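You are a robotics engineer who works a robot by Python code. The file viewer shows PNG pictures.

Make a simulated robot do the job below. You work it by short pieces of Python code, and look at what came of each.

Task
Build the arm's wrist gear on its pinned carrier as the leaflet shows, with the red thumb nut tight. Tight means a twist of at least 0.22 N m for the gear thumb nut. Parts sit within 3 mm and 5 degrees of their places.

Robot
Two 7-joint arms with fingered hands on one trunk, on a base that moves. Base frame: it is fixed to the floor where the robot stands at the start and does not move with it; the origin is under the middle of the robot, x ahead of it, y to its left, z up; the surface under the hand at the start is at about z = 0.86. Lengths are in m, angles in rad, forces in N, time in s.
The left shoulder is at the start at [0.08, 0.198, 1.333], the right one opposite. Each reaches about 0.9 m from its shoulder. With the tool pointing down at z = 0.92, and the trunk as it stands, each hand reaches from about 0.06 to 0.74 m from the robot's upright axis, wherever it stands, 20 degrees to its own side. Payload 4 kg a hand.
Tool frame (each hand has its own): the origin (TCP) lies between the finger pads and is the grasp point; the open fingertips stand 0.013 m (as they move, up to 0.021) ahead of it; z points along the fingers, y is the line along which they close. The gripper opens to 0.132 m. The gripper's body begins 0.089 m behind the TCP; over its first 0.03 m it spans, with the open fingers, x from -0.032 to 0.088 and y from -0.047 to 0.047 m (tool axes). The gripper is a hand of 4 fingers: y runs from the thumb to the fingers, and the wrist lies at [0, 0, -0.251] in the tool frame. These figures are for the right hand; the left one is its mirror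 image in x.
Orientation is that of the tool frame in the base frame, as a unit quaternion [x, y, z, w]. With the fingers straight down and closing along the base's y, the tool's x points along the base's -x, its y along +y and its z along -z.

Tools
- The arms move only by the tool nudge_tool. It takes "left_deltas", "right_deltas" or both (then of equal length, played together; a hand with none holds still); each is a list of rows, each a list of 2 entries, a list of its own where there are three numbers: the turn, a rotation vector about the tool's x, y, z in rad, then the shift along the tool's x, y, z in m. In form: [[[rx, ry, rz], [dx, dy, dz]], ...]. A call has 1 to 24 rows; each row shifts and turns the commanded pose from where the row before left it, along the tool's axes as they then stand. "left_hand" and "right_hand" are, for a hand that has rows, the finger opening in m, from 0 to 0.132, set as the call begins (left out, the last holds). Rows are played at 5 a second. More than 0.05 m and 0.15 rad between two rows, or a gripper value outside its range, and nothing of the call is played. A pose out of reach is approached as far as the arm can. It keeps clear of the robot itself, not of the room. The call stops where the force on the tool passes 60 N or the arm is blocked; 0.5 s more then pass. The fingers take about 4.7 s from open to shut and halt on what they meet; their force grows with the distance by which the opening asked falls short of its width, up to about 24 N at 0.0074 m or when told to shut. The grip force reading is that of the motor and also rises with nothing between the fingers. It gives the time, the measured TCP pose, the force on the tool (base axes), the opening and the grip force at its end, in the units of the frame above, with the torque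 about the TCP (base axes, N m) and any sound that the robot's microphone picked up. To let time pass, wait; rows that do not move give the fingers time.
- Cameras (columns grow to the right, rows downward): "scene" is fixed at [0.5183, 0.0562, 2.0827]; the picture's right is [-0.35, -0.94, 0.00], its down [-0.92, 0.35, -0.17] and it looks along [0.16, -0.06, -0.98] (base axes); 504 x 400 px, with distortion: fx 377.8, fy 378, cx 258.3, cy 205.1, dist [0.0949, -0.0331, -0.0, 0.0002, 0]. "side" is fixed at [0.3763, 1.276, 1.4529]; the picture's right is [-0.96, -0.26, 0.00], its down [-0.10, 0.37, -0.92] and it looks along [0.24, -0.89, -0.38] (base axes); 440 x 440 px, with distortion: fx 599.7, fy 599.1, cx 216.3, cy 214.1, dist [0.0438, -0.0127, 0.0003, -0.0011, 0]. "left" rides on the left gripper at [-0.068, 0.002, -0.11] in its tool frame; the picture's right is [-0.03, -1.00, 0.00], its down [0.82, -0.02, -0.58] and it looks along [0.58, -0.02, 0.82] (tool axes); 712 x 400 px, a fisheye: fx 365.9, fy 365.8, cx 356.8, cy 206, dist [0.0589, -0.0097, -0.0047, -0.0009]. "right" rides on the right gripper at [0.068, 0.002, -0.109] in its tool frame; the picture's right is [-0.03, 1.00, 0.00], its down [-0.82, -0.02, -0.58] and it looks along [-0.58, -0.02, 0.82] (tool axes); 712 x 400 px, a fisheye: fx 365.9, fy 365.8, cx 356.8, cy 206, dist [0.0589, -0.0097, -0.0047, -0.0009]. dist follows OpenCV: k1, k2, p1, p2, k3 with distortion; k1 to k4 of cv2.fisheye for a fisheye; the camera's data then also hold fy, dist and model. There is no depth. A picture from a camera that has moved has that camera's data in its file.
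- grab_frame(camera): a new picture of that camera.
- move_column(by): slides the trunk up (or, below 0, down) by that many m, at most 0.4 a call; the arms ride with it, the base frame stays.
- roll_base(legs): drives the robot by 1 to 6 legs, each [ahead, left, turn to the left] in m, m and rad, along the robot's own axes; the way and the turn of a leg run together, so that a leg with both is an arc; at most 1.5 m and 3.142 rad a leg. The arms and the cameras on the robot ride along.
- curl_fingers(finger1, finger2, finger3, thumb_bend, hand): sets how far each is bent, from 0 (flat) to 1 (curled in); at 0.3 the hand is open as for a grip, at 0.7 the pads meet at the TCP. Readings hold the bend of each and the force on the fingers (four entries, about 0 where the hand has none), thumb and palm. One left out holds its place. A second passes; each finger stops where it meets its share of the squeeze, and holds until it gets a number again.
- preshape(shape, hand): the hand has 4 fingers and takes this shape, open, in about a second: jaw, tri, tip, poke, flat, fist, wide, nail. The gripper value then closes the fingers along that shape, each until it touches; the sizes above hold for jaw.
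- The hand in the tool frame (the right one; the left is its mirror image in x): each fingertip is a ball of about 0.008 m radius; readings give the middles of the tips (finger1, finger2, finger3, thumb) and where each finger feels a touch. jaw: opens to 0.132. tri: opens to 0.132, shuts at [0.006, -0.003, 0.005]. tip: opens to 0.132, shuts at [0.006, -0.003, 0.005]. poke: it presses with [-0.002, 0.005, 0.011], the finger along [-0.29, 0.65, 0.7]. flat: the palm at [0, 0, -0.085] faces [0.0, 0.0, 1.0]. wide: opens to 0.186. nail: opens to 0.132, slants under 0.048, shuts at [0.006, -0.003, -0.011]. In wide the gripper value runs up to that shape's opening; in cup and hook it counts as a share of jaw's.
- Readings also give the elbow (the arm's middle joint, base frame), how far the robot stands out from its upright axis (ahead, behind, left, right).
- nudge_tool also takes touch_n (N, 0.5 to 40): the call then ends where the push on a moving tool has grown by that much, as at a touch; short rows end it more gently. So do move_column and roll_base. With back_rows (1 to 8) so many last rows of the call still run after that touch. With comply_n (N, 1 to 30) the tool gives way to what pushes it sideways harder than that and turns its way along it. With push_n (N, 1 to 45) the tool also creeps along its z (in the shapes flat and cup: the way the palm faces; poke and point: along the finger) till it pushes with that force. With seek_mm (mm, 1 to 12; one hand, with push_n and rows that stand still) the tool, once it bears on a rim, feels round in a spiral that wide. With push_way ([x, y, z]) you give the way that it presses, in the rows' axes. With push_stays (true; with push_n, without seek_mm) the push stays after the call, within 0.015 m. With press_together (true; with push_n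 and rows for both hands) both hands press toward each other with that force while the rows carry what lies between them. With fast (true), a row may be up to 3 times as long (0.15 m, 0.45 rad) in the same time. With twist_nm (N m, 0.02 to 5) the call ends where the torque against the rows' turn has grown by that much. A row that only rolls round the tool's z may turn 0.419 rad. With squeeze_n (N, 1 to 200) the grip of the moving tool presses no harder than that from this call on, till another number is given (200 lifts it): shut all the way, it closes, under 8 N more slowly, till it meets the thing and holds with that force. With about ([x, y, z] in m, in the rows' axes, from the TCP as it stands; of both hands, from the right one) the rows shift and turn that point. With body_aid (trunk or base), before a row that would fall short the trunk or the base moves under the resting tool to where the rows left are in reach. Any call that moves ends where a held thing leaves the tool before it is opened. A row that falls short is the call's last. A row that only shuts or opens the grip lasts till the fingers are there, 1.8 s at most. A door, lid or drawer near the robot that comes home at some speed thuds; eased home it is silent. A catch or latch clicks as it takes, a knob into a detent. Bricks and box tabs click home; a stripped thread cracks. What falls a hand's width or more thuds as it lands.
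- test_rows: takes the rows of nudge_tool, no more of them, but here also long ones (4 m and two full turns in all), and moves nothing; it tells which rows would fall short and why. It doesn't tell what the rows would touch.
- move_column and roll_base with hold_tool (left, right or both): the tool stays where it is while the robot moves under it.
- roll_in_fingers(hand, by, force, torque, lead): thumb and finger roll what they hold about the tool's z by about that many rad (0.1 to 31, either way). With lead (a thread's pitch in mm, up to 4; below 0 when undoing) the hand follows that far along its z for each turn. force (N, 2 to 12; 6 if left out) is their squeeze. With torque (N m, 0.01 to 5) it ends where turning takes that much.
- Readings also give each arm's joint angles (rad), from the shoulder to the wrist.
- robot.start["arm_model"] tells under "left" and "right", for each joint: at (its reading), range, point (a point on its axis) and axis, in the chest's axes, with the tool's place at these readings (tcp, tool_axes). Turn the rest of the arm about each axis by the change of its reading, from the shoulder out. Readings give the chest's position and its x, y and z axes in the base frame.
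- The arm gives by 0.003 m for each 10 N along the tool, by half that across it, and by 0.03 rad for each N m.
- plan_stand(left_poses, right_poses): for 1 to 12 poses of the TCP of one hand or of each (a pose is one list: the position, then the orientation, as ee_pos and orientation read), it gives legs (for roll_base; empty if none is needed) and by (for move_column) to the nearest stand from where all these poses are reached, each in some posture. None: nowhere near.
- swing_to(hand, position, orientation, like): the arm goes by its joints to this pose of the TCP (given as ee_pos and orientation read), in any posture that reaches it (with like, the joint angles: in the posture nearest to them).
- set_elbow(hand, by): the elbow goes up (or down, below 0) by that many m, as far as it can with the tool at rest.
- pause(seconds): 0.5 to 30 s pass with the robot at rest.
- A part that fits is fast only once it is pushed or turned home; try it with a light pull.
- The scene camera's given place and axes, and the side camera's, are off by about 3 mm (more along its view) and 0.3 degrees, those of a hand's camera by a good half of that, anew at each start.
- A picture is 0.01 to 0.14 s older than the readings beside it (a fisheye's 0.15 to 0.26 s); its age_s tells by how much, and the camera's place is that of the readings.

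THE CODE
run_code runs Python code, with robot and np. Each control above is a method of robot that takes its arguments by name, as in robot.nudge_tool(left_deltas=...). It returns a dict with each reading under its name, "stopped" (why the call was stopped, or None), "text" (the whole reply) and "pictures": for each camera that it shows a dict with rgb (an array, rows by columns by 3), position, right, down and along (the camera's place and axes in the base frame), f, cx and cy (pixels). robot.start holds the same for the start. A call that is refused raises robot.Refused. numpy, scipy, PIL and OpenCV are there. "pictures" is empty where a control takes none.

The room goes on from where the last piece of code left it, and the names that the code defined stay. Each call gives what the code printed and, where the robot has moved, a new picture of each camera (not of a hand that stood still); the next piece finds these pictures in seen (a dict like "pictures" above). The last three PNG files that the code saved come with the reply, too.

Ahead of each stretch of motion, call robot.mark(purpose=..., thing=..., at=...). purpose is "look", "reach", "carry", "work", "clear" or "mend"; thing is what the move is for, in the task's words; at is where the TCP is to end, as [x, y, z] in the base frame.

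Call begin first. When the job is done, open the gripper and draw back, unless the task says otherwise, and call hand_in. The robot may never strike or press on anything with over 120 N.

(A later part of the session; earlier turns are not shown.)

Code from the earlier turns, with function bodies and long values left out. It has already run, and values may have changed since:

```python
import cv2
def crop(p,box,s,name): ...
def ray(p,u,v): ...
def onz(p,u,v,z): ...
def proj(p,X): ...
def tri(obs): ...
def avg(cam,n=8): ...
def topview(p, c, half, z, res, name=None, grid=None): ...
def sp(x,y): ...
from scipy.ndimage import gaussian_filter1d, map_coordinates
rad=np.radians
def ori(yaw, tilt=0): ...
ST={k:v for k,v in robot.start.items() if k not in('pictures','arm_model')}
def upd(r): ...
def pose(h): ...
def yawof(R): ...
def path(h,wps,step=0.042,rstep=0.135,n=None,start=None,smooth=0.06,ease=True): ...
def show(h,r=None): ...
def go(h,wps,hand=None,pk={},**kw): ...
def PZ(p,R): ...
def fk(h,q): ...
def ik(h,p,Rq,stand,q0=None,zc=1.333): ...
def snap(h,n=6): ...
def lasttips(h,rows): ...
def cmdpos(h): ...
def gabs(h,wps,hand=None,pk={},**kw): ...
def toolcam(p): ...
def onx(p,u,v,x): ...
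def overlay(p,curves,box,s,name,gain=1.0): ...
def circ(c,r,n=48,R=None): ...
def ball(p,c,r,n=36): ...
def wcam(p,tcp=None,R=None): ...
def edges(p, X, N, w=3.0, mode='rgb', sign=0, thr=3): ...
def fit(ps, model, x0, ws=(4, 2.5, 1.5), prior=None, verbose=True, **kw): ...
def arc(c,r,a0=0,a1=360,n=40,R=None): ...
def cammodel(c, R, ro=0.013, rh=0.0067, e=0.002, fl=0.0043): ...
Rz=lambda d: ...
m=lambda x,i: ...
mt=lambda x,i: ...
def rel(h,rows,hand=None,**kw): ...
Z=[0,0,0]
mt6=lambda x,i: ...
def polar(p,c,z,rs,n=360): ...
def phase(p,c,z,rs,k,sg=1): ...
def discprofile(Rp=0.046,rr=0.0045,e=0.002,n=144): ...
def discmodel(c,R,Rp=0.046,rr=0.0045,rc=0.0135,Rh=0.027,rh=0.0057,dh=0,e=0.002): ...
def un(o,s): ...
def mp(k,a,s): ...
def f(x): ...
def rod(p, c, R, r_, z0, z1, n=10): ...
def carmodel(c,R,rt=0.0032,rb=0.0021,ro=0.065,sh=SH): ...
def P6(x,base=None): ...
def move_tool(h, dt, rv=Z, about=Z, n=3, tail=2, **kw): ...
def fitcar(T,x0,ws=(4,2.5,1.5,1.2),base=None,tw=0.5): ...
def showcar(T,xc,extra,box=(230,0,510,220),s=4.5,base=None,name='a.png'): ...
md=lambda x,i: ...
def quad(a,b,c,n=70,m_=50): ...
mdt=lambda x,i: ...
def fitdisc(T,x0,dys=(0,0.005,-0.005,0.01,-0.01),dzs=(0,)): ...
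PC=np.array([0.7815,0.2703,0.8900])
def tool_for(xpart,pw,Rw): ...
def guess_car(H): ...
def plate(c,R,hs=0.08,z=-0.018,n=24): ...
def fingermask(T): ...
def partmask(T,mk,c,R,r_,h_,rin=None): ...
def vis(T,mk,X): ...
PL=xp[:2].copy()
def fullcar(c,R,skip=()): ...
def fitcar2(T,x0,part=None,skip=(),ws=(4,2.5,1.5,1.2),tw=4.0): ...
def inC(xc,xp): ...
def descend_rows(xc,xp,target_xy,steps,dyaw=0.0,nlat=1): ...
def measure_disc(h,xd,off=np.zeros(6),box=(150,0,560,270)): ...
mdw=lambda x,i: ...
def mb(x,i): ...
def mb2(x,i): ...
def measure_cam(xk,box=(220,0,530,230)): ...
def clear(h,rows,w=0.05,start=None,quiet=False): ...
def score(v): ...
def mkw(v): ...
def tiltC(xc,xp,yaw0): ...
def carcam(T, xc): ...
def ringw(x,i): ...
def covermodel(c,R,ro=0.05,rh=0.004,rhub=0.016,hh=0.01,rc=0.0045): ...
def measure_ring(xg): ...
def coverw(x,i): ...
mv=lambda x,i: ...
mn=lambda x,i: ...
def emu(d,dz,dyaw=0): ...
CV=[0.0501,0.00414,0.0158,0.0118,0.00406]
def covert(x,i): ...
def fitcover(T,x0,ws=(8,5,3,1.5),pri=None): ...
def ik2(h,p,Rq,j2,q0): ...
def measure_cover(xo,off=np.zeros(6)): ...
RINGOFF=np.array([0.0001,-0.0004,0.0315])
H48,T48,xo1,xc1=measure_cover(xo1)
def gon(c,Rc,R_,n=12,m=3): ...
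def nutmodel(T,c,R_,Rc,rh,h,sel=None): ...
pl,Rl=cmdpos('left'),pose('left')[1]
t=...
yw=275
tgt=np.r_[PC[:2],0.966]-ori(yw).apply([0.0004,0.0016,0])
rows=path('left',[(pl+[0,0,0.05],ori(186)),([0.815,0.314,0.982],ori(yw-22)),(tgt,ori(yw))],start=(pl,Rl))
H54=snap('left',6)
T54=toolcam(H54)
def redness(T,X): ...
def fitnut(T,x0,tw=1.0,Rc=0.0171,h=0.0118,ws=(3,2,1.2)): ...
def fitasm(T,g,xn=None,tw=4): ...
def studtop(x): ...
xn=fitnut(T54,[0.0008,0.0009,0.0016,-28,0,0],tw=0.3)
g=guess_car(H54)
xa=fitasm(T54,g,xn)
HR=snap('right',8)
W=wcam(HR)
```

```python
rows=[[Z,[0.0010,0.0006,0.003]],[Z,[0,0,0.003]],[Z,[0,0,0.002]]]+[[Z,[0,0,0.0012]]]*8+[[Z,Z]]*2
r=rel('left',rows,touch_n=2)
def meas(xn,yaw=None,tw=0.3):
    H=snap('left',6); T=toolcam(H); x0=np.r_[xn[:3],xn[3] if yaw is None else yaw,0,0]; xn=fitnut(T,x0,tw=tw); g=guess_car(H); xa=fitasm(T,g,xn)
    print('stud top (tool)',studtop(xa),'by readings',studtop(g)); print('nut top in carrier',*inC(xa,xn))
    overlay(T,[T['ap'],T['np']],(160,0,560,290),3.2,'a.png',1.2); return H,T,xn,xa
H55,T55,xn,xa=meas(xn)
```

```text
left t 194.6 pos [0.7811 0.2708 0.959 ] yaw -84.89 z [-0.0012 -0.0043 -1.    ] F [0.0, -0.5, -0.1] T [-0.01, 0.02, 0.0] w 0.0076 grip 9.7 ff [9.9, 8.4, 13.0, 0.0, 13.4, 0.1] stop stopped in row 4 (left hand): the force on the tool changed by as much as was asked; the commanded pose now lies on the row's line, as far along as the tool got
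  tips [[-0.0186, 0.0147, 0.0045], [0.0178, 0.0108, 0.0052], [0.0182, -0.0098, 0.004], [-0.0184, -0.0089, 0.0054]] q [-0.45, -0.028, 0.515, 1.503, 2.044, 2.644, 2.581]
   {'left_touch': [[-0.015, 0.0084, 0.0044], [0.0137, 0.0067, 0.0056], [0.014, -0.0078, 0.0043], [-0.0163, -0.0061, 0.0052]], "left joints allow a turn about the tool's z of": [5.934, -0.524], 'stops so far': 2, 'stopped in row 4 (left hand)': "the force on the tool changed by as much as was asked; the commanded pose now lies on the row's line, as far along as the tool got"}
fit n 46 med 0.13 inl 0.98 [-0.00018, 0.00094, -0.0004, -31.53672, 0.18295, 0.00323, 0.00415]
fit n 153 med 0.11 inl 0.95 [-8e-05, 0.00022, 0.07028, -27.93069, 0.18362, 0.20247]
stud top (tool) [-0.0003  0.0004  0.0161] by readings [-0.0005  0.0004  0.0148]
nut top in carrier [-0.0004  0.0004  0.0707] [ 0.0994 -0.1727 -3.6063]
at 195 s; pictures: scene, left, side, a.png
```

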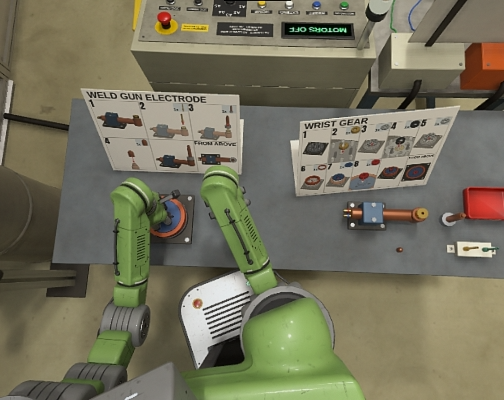

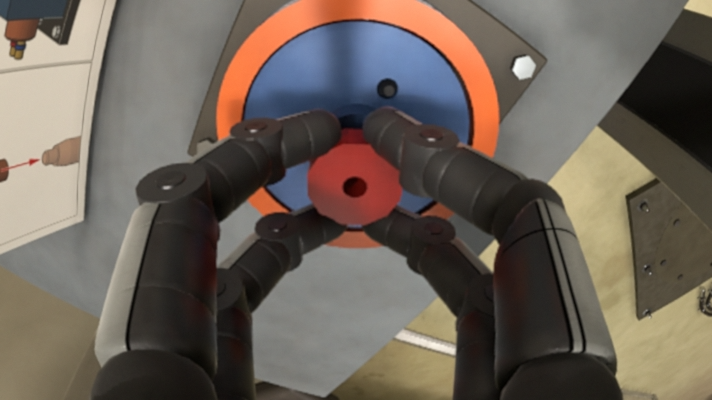

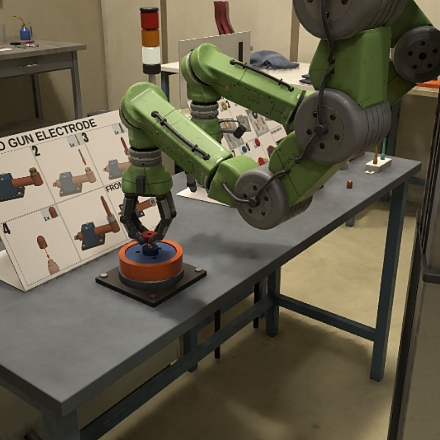

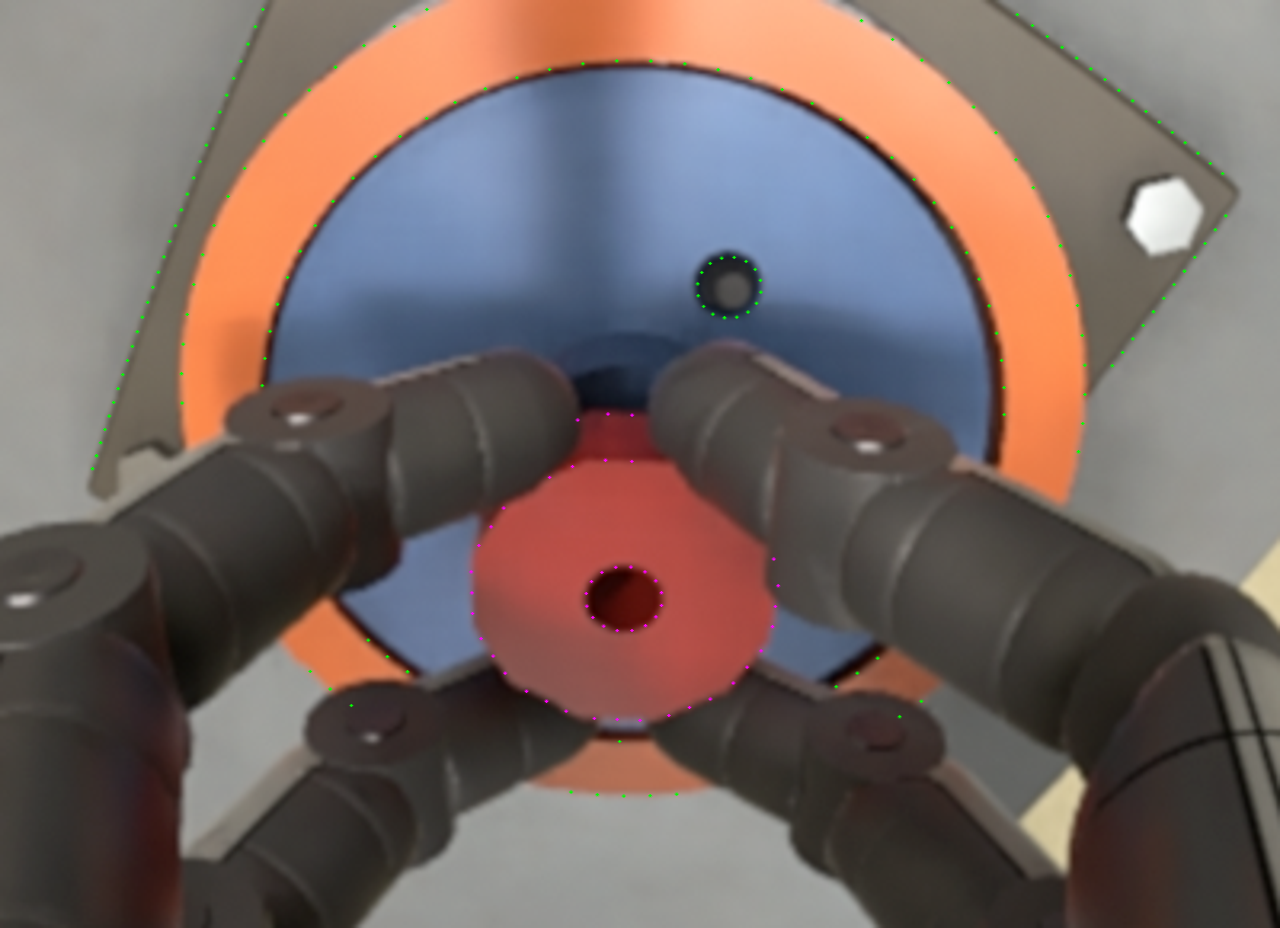

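```python
rows=[[Z,[0.0,-0.0005,0.0005]]]+[[Z,[0,0,0.001]]]*6+[[Z,Z]]*2
r=rel('left',rows,touch_n=4)
H56,T56,xn,xa=meas(xn)
S56=avg('side',8); crop(S56,(120,215,185,275),14,'b.png')
```

```text
left t 195.9 pos [0.78   0.2697 0.9583] yaw -84.89 z [-0.0012 -0.0043 -1.    ] F [-0.4, -0.1, -0.2] T [0.01, -0.01, 0.01] w 0.0073 grip 9.6 ff [10.0, 8.5, 13.0, 0.0, 13.7, 0.0] stop stopped in row 4 (left hand): the force on the tool changed by as much as was asked; the commanded pose now lies on the row's line, as far along as the tool got
  tips [[-0.0174, 0.0139, 0.0034], [0.0171, 0.0103, 0.0049], [0.0182, -0.0098, 0.004], [-0.02, -0.0092, 0.0054]] q [-0.45, -0.028, 0.511, 1.506, 2.047, 2.641, 2.585]
   {'left_touch': [[-0.0153, 0.009, 0.0042], [0.014, 0.0069, 0.0049], [0.0145, -0.0072, 0.0036], [-0.0165, -0.0059, 0.0047]], "left joints allow a turn about the tool's z of": [5.934, -0.524], 'stops so far': 2, 'stopped in row 4 (left hand)': "the force on the tool changed by as much as was asked; the commanded pose now lies on the row's line, as far along as the tool got"}
fit n 46 med 0.19 inl 0.93 [-0.00042, 0.00064, -0.00059, -30.90405, -0.43538, -0.97369, 0.00421]
fit n 148 med 0.11 inl 0.97 [-0.00038, 0.00065, 0.06903, -27.96171, 0.08038, 0.16054]
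stud top (tool) [-0.0005  0.0007  0.0148] by readings [0.0005 0.0016 0.0141]
nut top in carrier [-0.0001 -0.0002  0.0696] [ 1.0067 -0.7345 -2.9423]
at 196 s; pictures: scene, side, a.png, b.png
```

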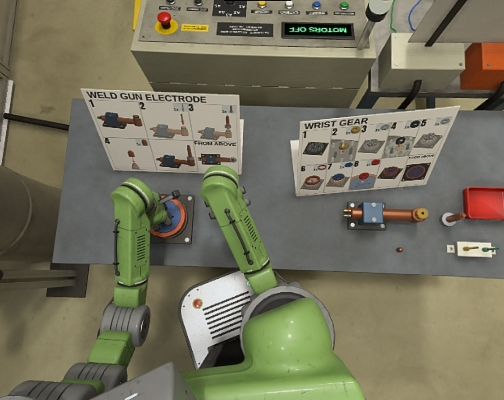

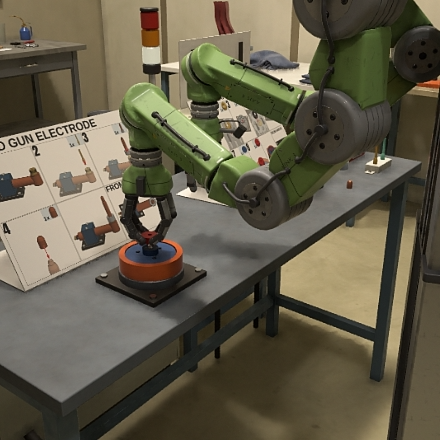

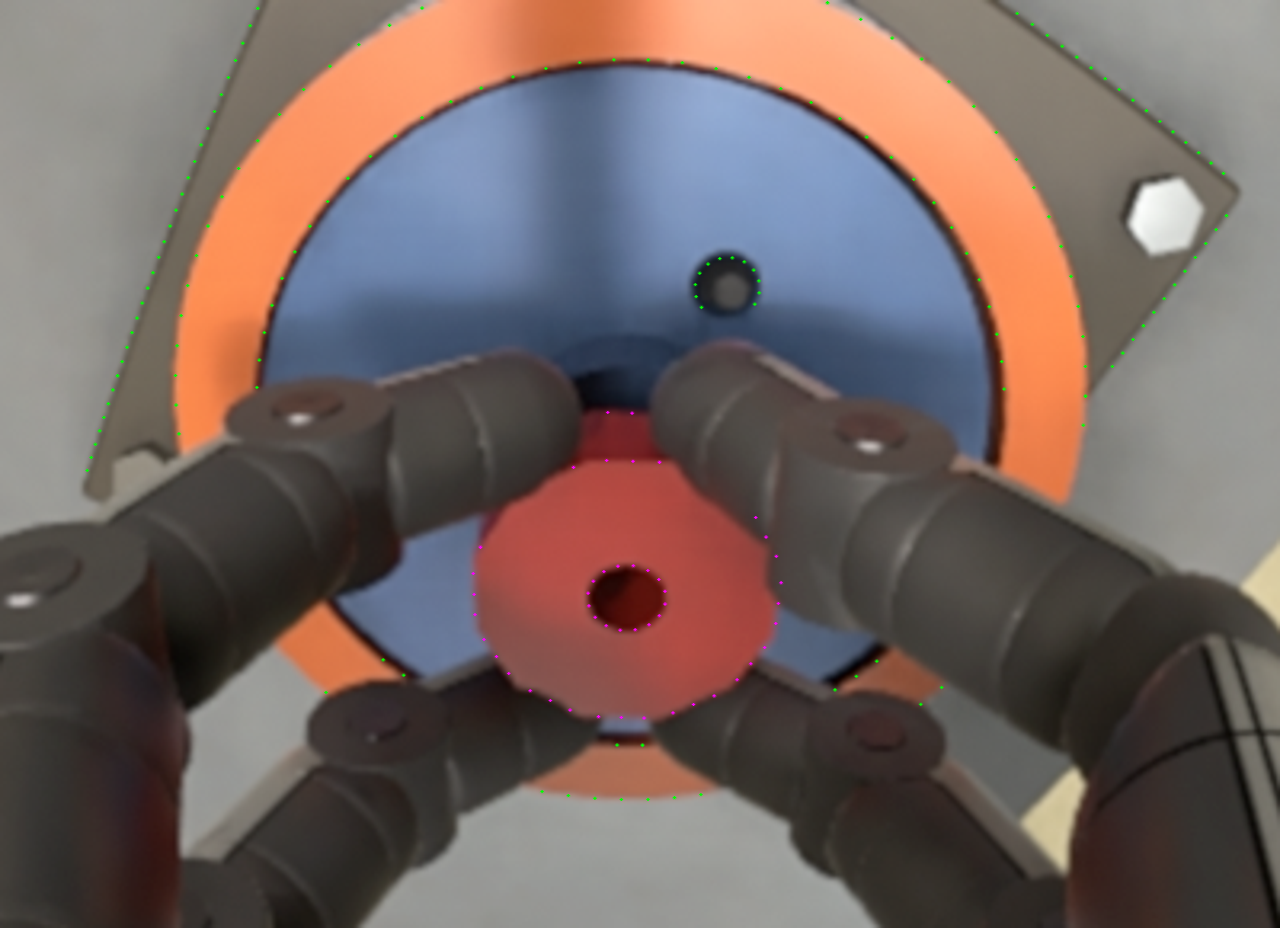

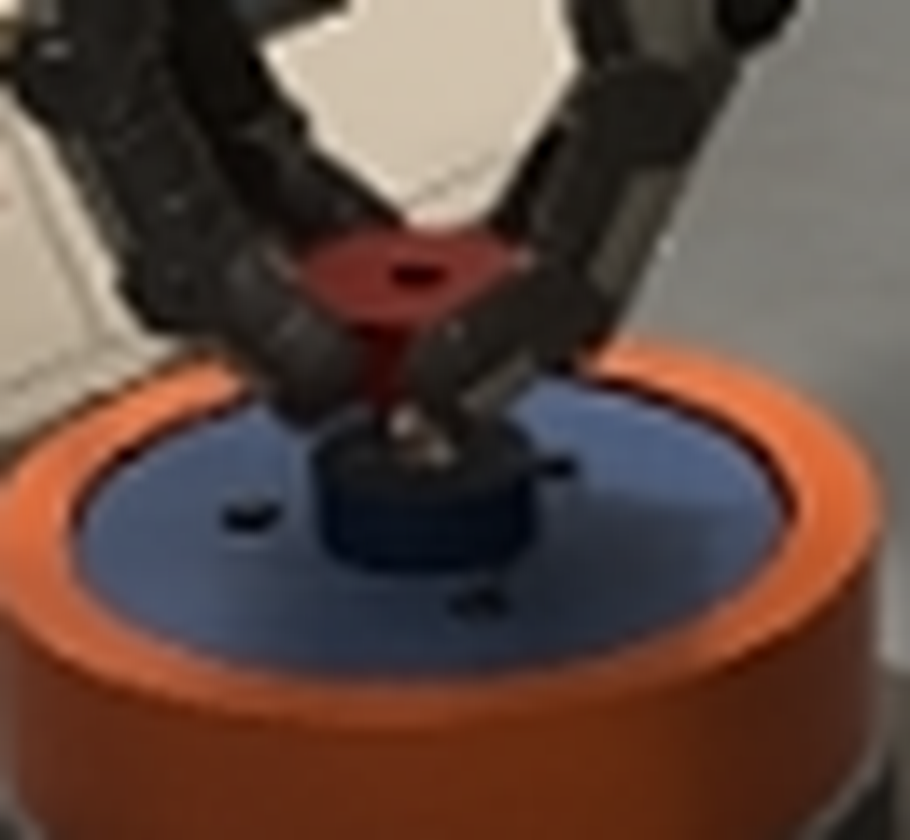

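```python
robot.mark(purpose='work',thing='red thumb nut',at=[0.7815,0.2703,0.947])
rows=[[[0,0,0.12],Z],[[0,0,0.2],Z]]+[[[0,0,0.3],Z]]*8+[[[0,0,0.15],Z]]+[[Z,Z]]*2
try:
    r=rel('left',rows,push_n=4,twist_nm=0.2,about=[-0.0003,0.0006,0.0])
except robot.Refused as e:
    print('refused',e); r=rel('left',rows,push_n=4,twist_nm=0.2)
H57,T57,xn,xa=meas(xn)
S57=avg('side',8); crop(S57,(120,215,185,275),14,'b.png')
```

```text
left t 199.0 pos [0.7807 0.2698 0.9508] yaw 110.52 z [ 0.001  -0.0056 -1.    ] F [-2.5, 1.3, 2.5] T [0.0, 0.03, 0.02] w 0.0072 grip 10.0 ff [10.8, 9.2, 12.6, 0.0, 15.3, 0.1] stop None
  tips [[-0.0186, 0.0137, 0.0036], [0.0175, 0.0112, 0.0052], [0.0184, -0.0099, 0.0051], [-0.0184, -0.0093, 0.0051]] q [-0.45, -0.218, 0.904, 1.182, 2.251, 2.375, -0.086]
   {'left_mean force': [-1.96, 1.07, 3.15], 'left_touch': [[-0.015, 0.0094, 0.004], [0.0149, 0.0077, 0.0052], [0.0142, -0.0068, 0.0049], [-0.0147, -0.0055, 0.0056]], 'right_mean force': [-0.7, -0.08, -0.1], "left joints allow a turn about the tool's z of": [3.142, -3.316], 'stops so far': 2}
fit n 45 med 0.18 inl 0.93 [-0.00043, 0.00142, -0.00094, -31.11147, 0.52069, -0.19023, 0.00409]
fit n 166 med 0.20 inl 0.92 [-0.00036, 0.00115, 0.06166, 136.80376, -0.01626, -0.58526]
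stud top (tool) [0.0002 0.0011 0.0075] by readings [-0.0002 -0.0009  0.0066]
nut top in carrier [-0.0003 -0.0007  0.0626] [  -0.0139    0.9821 -167.9099]
at 199 s; pictures: scene, left, side, a.png, b.png
```

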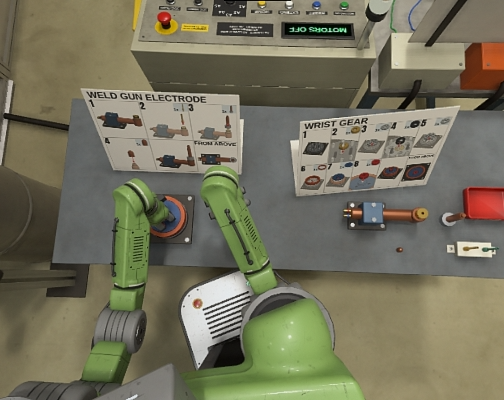

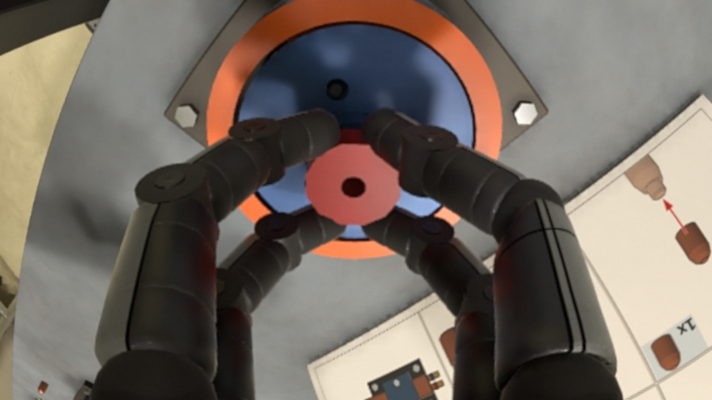

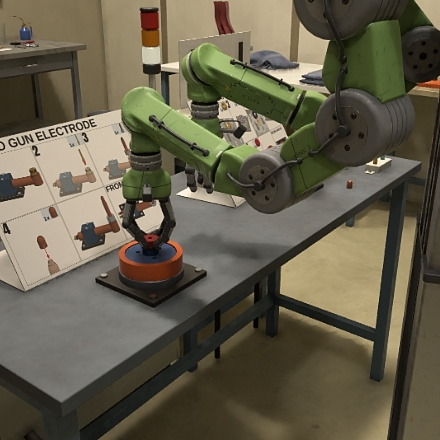

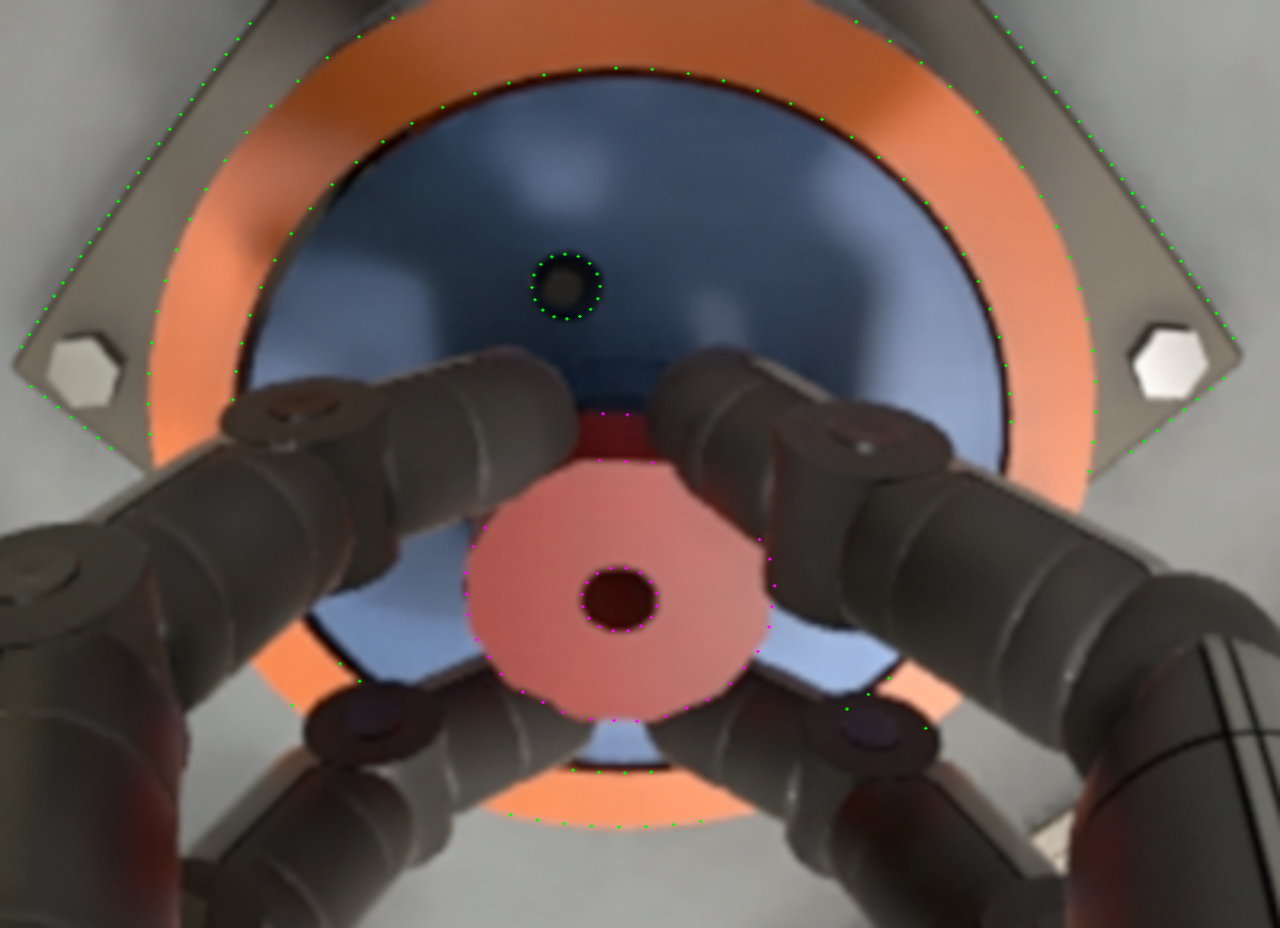

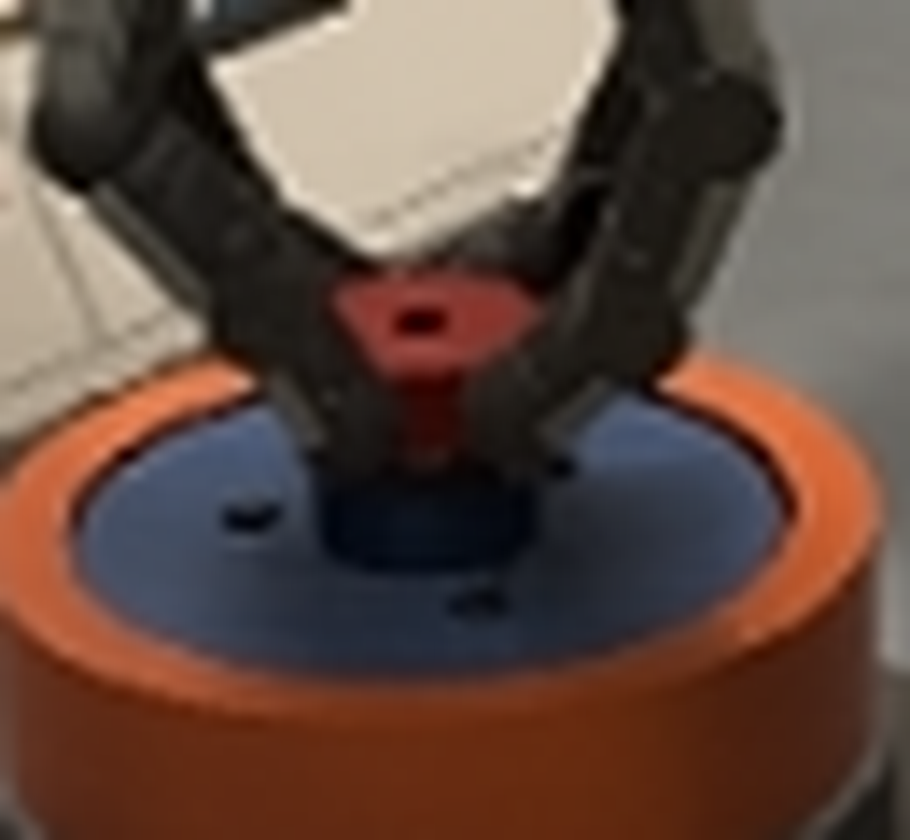

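```python
rows=[[[0,0,0.14],Z]]+[[[0,0,0.3],Z]]*9+[[[0,0,0.12],Z]]+[[Z,Z]]*2
r=rel('left',rows,push_n=3,twist_nm=0.3,about=[-0.0004,0.0009,0.0])
H58,T58,xn,xa=meas(xn)
S58=avg('side',8); crop(S58,(120,215,185,275),14,'b.png')
```

```text
left t 202.1 pos [0.7798 0.2698 0.9508] yaw -59.33 z [-0.0017  0.001  -1.    ] F [-3.3, 1.2, 2.8] T [0.01, 0.07, 0.01] w 0.0072 grip 9.9 ff [9.4, 10.1, 14.8, 0.0, 16.9, 0.0] stop None
  tips [[-0.0186, 0.0137, 0.0036], [0.0175, 0.0105, 0.0054], [0.0184, -0.0099, 0.0051], [-0.0184, -0.0093, 0.0051]] q [-0.454, -0.387, 1.302, 0.813, 2.398, 2.145, -2.896]
   {'left_mean force': [-2.84, 0.59, 3.39], 'left_touch': [[-0.0149, 0.0089, 0.0032], [0.0142, 0.0074, 0.0053], [0.014, -0.0077, 0.0049], [-0.0155, -0.0061, 0.0049]], 'right_mean force': [-0.02, -0.16, 0.26], "left joints allow a turn about the tool's z of": [0.175, -6.283], 'stops so far': 2}
fit n 47 med 0.14 inl 0.94 [-0.00036, 0.00098, -0.00107, -30.60745, 0.30762, -0.3618, 0.00414]
fit n 147 med 0.11 inl 0.95 [-0.00049, 0.00102, 0.06136, -53.38605, 0.15297, 0.22456]
stud top (tool) [-0.0007  0.0012  0.0072] by readings [-0.0004  0.0017  0.0066]
nut top in carrier [-0.0001 -0.0004  0.0624] [ 0.2792 -0.5428 22.7773]
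at 202 s; pictures: scene, left, side, a.png, b.png
```

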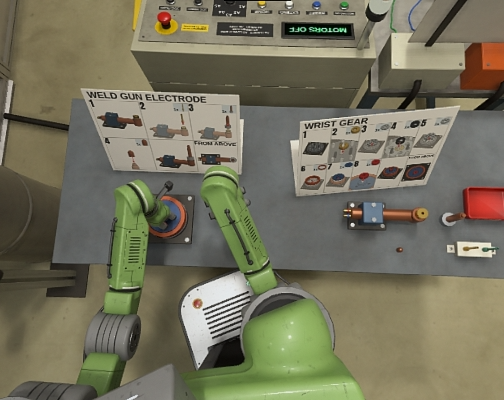

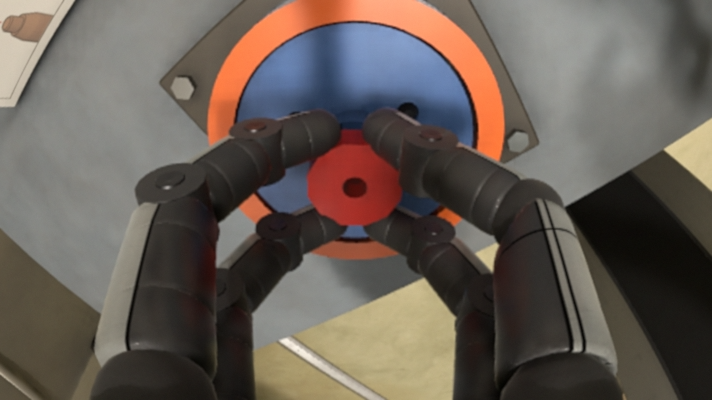

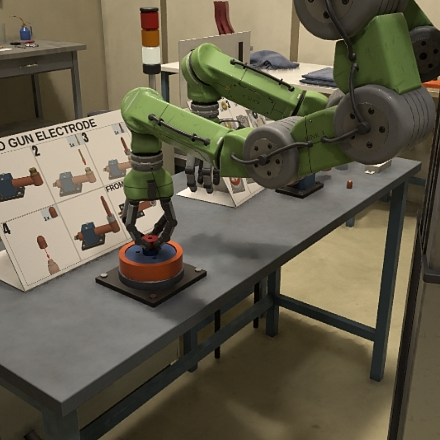

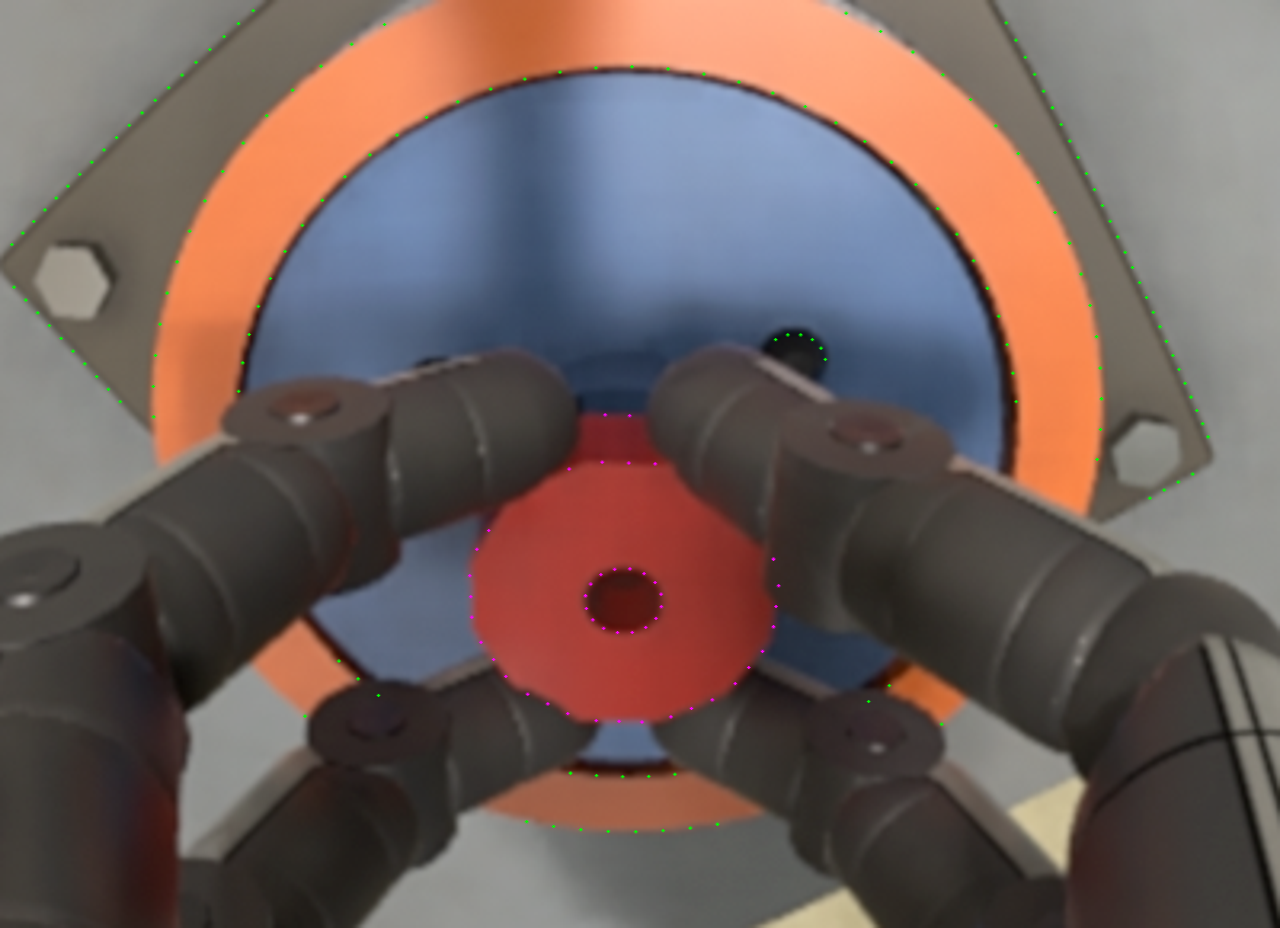

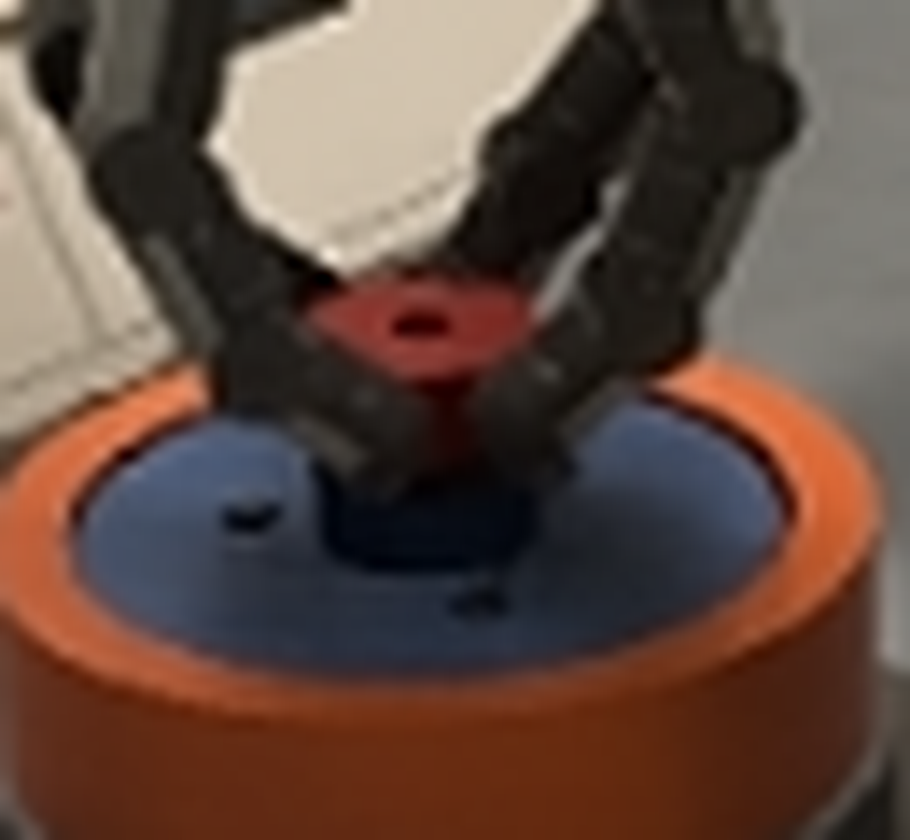

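```python
def holec(S,u0,v0):
    im=S['f32'][...,0]; u,v=u0,v0
    for _ in range(4):
        U,V=np.meshgrid(np.arange(-3,3.01,0.25),np.arange(-1.75,1.76,0.25)); I=map_coordinates(im,[V+v,U+u],order=3); w=np.clip(np.percentile(I,70)*0.85-I,0,None); u+=(U*w).sum()/w.sum(); v+=(V*w).sum()/w.sum()
    return np.array([u,v])
kz=(proj(S58,np.array([PC+[0,0,0.06]]))-proj(S58,np.array([PC+[0,0,0.061]])))[0]
hs=[holec(S56,149.4,234),holec(S57,149.5,237.4),holec(S58,149.5,237.7)]; print(hs,kz,[(h[1]-hs[0][1])/kz[1] for h in hs])
AB=[-0.0004,0.0009,0.0]
def turnrows(a,mx=0.41):
    n=int(np.ceil(abs(a)/mx+1)); w=np.ones(n); w[0]=w[-1]=0.5; return [[[0,0,a*k/w.sum()],list(Z)] for k in w]
r=rel('left',[[Z,Z]],hand=0.03)
rows=turnrows(-rad(330)); rows[0][0][2]+=0.07; rows[1][0][2]-=0.02; rows[-1][0][2]-=0.05
rows[0][1]=pose('left')[1].inv().apply([-0.0006,0.0002,0.0]).tolist(); print(rows[:2])
r=rel('left',rows+[[Z,Z]]*2,about=AB)
H59,T59,xn,xa=meas(xn)
S59=avg('side',8); crop(S59,(120,215,185,275),14,'b.png'); hs.append(holec(S59,*hs[-1])); print([(h[1]-hs[0][1])/kz[1] for h in hs])
```

```text
[array([149.2509, 234.2393]), array([149.5814, 237.5189]), array([149.5734, 237.7215])] [0.0204 0.4582] [np.float64(0.0), np.float64(7.157748494357774), np.float64(7.599923642434077)]
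left t 204.4 pos [0.7797 0.2698 0.9512] yaw -59.33 z [-0.0007  0.0027 -1.    ] F [0.2, 0.0, -0.6] T [-0.03, 0.02, 0.0] w 0.0304 grip 0.0 ff [0.1, 0.0, 0.0, 0.0, 0.1, 0.0] stop None
  tips [[-0.0182, 0.0233, 0.0054], [0.0182, 0.0246, 0.0045], [0.0184, -0.0237, 0.0046], [-0.0189, -0.023, 0.0047]] q [-0.454, -0.391, 1.306, 0.815, 2.396, 2.147, -2.897]
   {'left_mean force': [-0.17, -0.01, 0.09], 'right_mean force': [0.04, -0.01, 0.14], "left joints allow a turn about the tool's z of": [0.175, -6.283], 'stops so far': 2}
[[[0, 0, np.float64(-0.12198621771937623)], [0.0004780533259747168, -0.00041408215255531964, 9.942130879394676e-07]], [[0, 0, np.float64(-0.4039724354387525)], [0, 0, 0]]]
left t 208.1 pos [0.78   0.2704 0.9489] yaw -89.03 z [-0.0028 -0.     -1.    ] F [0.0, 0.0, -0.5] T [0.04, 0.01, 0.0] w 0.0304 grip 0.0 ff [0.0, 0.0, 0.1, 0.0, 0.0, 0.1] stop None
  tips [[-0.0182, 0.0233, 0.0054], [0.0182, 0.0246, 0.0045], [0.0184, -0.0237, 0.0046], [-0.0189, -0.023, 0.0047]] q [-0.452, 0.033, 0.37, 1.581, 2.053, 2.632, 2.522]
   {'left_mean force': [-0.22, -0.19, -0.24], 'right_mean force': [-0.11, 0.02, -0.17], "left joints allow a turn about the tool's z of": [5.934, -0.524], 'stops so far': 2}
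fit n 67 med 0.10 inl 0.97 [-0.0008, 0.0003, -0.00195, -30.90099, -0.22486, -1.30906, 0.00417]
fit n 146 med 0.18 inl 0.92 [-0.00086, 0.00049, 0.06061, -23.45499, 0.40005, 0.00554]
stud top (tool) [-0.0009  0.0009  0.0064] by readings [-0.0001  0.0015  0.0047]
nut top in carrier [ 0.0002 -0.0006  0.0626] [ 1.1572 -0.8847 -7.4502]
[np.float64(0.0), np.float64(7.157748494357774), np.float64(7.599923642434077), np.float64(7.723399194065719)]
at 208 s; pictures: scene, left, side, a.png, b.png
```

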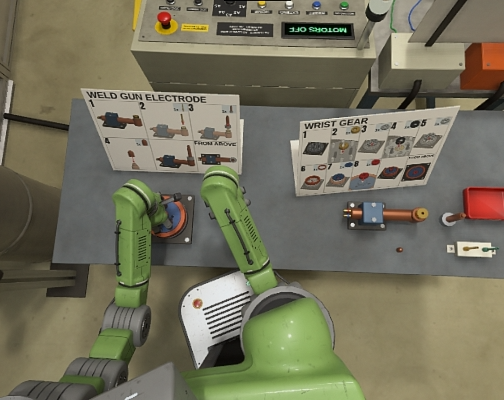

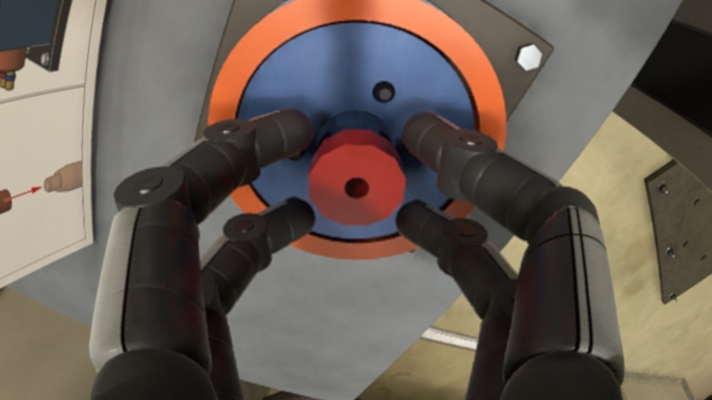

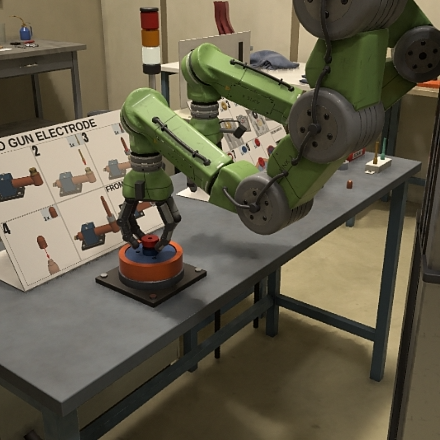

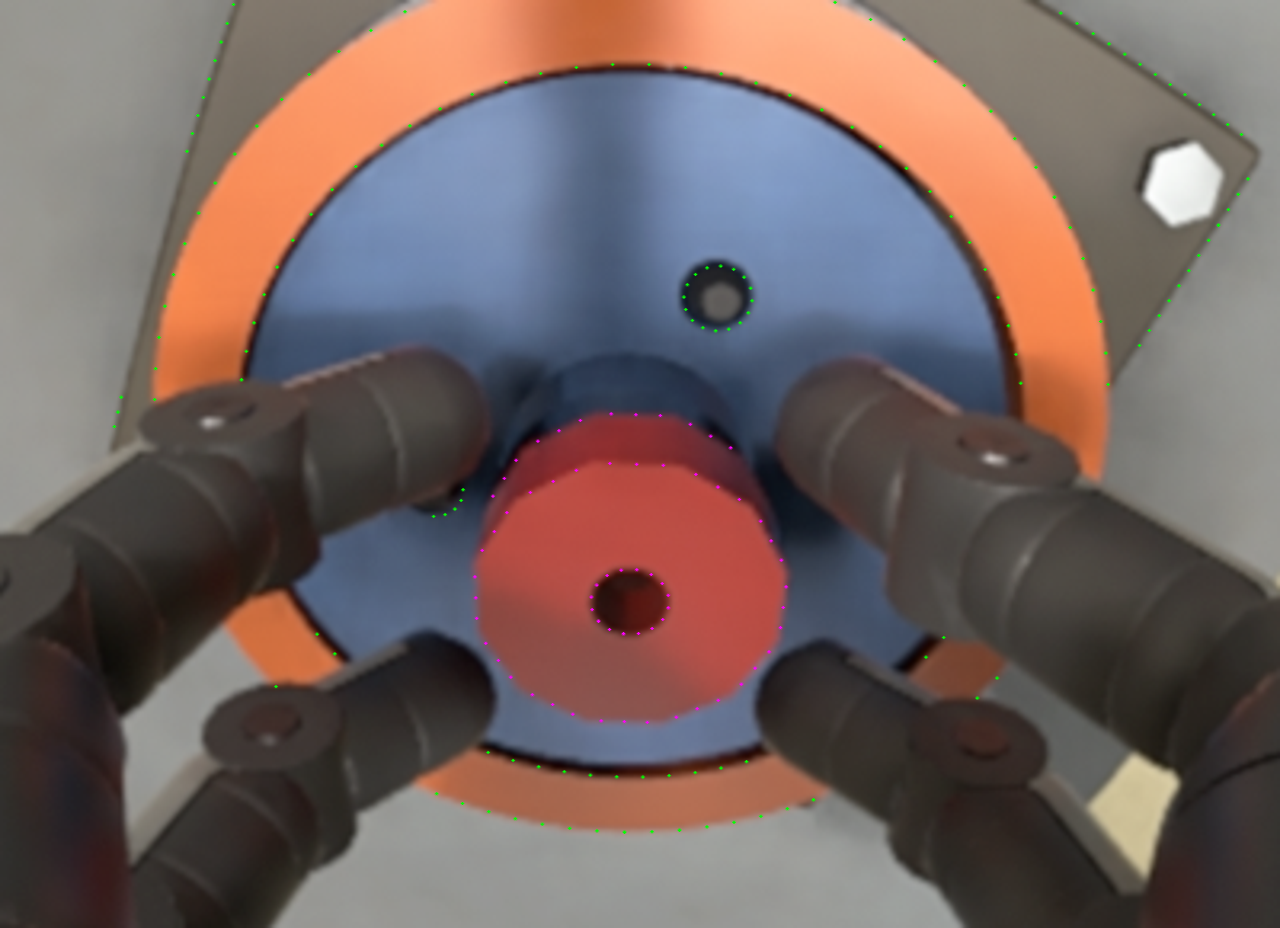

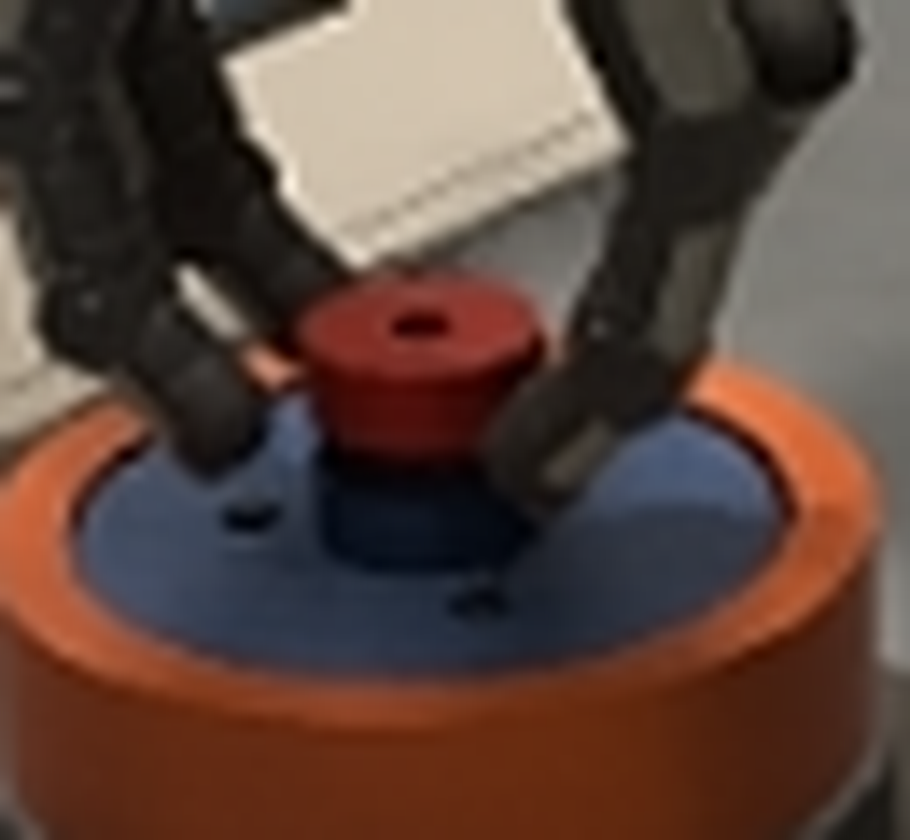

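```python
print(ST['left_elbow'])
r=rel('left',[[Z,Z]],hand=0.0,squeeze_n=10)
r=rel('left',turnrows(rad(330),0.36)+[[Z,Z]]*2,push_n=3,twist_nm=0.28,about=[-0.0004,0.0007,0])
H60,T60,xn,xa=meas(xn)
S60=avg('side',8); crop(S60,(120,215,185,275),14,'b.png'); hs.append(holec(S60,*hs[-1])); print([round((h[1]-hs[0][1])/kz[1],2) for h in hs]); print(ST['left_elbow'])
```

```text
[0.5159, 0.3961, 1.1111]
left t 209.7 pos [0.7811 0.2704 0.9486] yaw -89.19 z [-0.0028 -0.     -1.    ] F [0.8, 0.1, 0.6] T [-0.05, 0.02, -0.04] w 0.0089 grip 10.1 ff [8.7, 8.3, 6.8, 0.0, 8.7, 0.1] stop None
  tips [[-0.018, 0.0119, 0.005], [0.0175, 0.0114, 0.005], [0.018, -0.01, 0.0039], [-0.0193, -0.0138, 0.0038]] q [-0.45, 0.033, 0.37, 1.581, 2.054, 2.628, 2.519]
   {'left_mean force': [0.18, -0.13, 0.37], 'left_touch': [[-0.0135, 0.0098, 0.005], [0.0137, 0.0093, 0.005], [0.0141, -0.0056, 0.0035], [-0.0147, -0.0093, 0.0051]], 'right_mean force': [-0.01, -0.03, -0.08], "left joints allow a turn about the tool's z of": [5.934, -0.524], 'stops so far': 2}
left t 214.0 pos [0.7792 0.2719 0.9471] yaw -59.23 z [-0.0037 -0.0025 -1.    ] F [-0.1, 0.6, 5.2] T [0.01, 0.01, 0.04] w 0.009 grip 9.6 ff [9.5, 11.2, 9.1, 0.0, 13.1, 0.0] stop None
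  tips [[-0.018, 0.0119, 0.005], [0.0175, 0.0113, 0.0049], [0.018, -0.01, 0.0039], [-0.0188, -0.0123, 0.0047]] q [-0.45, -0.351, 1.204, 0.902, 2.375, 2.189, -2.923]
   {'left_mean force': [0.08, 0.77, 3.47], 'left_touch': [[-0.0142, 0.0076, 0.0052], [0.0138, 0.008, 0.0049], [0.0147, -0.0052, 0.0036], [-0.0146, -0.0083, 0.0059]], 'right_mean force': [0.03, 0.01, 0.24], "left joints allow a turn about the tool's z of": [0.175, -6.283], 'stops so far': 2}
fit n 52 med 0.14 inl 0.96 [-0.00085, 0.00026, -0.00354, -26.53215, -0.1306, -0.349, 0.00418]
fit n 151 med 0.12 inl 0.97 [-0.00084, 0.00059, 0.0579, -53.50155, -0.15601, 0.241]
stud top (tool) [-0.0011  0.0004  0.0037] by readings [-0.0026  0.0012  0.0029]
nut top in carrier [-0.     -0.0003  0.0614] [ 0.3633 -0.4726 26.9699]
[np.float64(0.0), np.float64(7.16), np.float64(7.6), np.float64(7.72), np.float64(8.87)]
[0.5041, 0.4054, 1.1764]
at 214 s; pictures: scene, left, side, a.png, b.png
```

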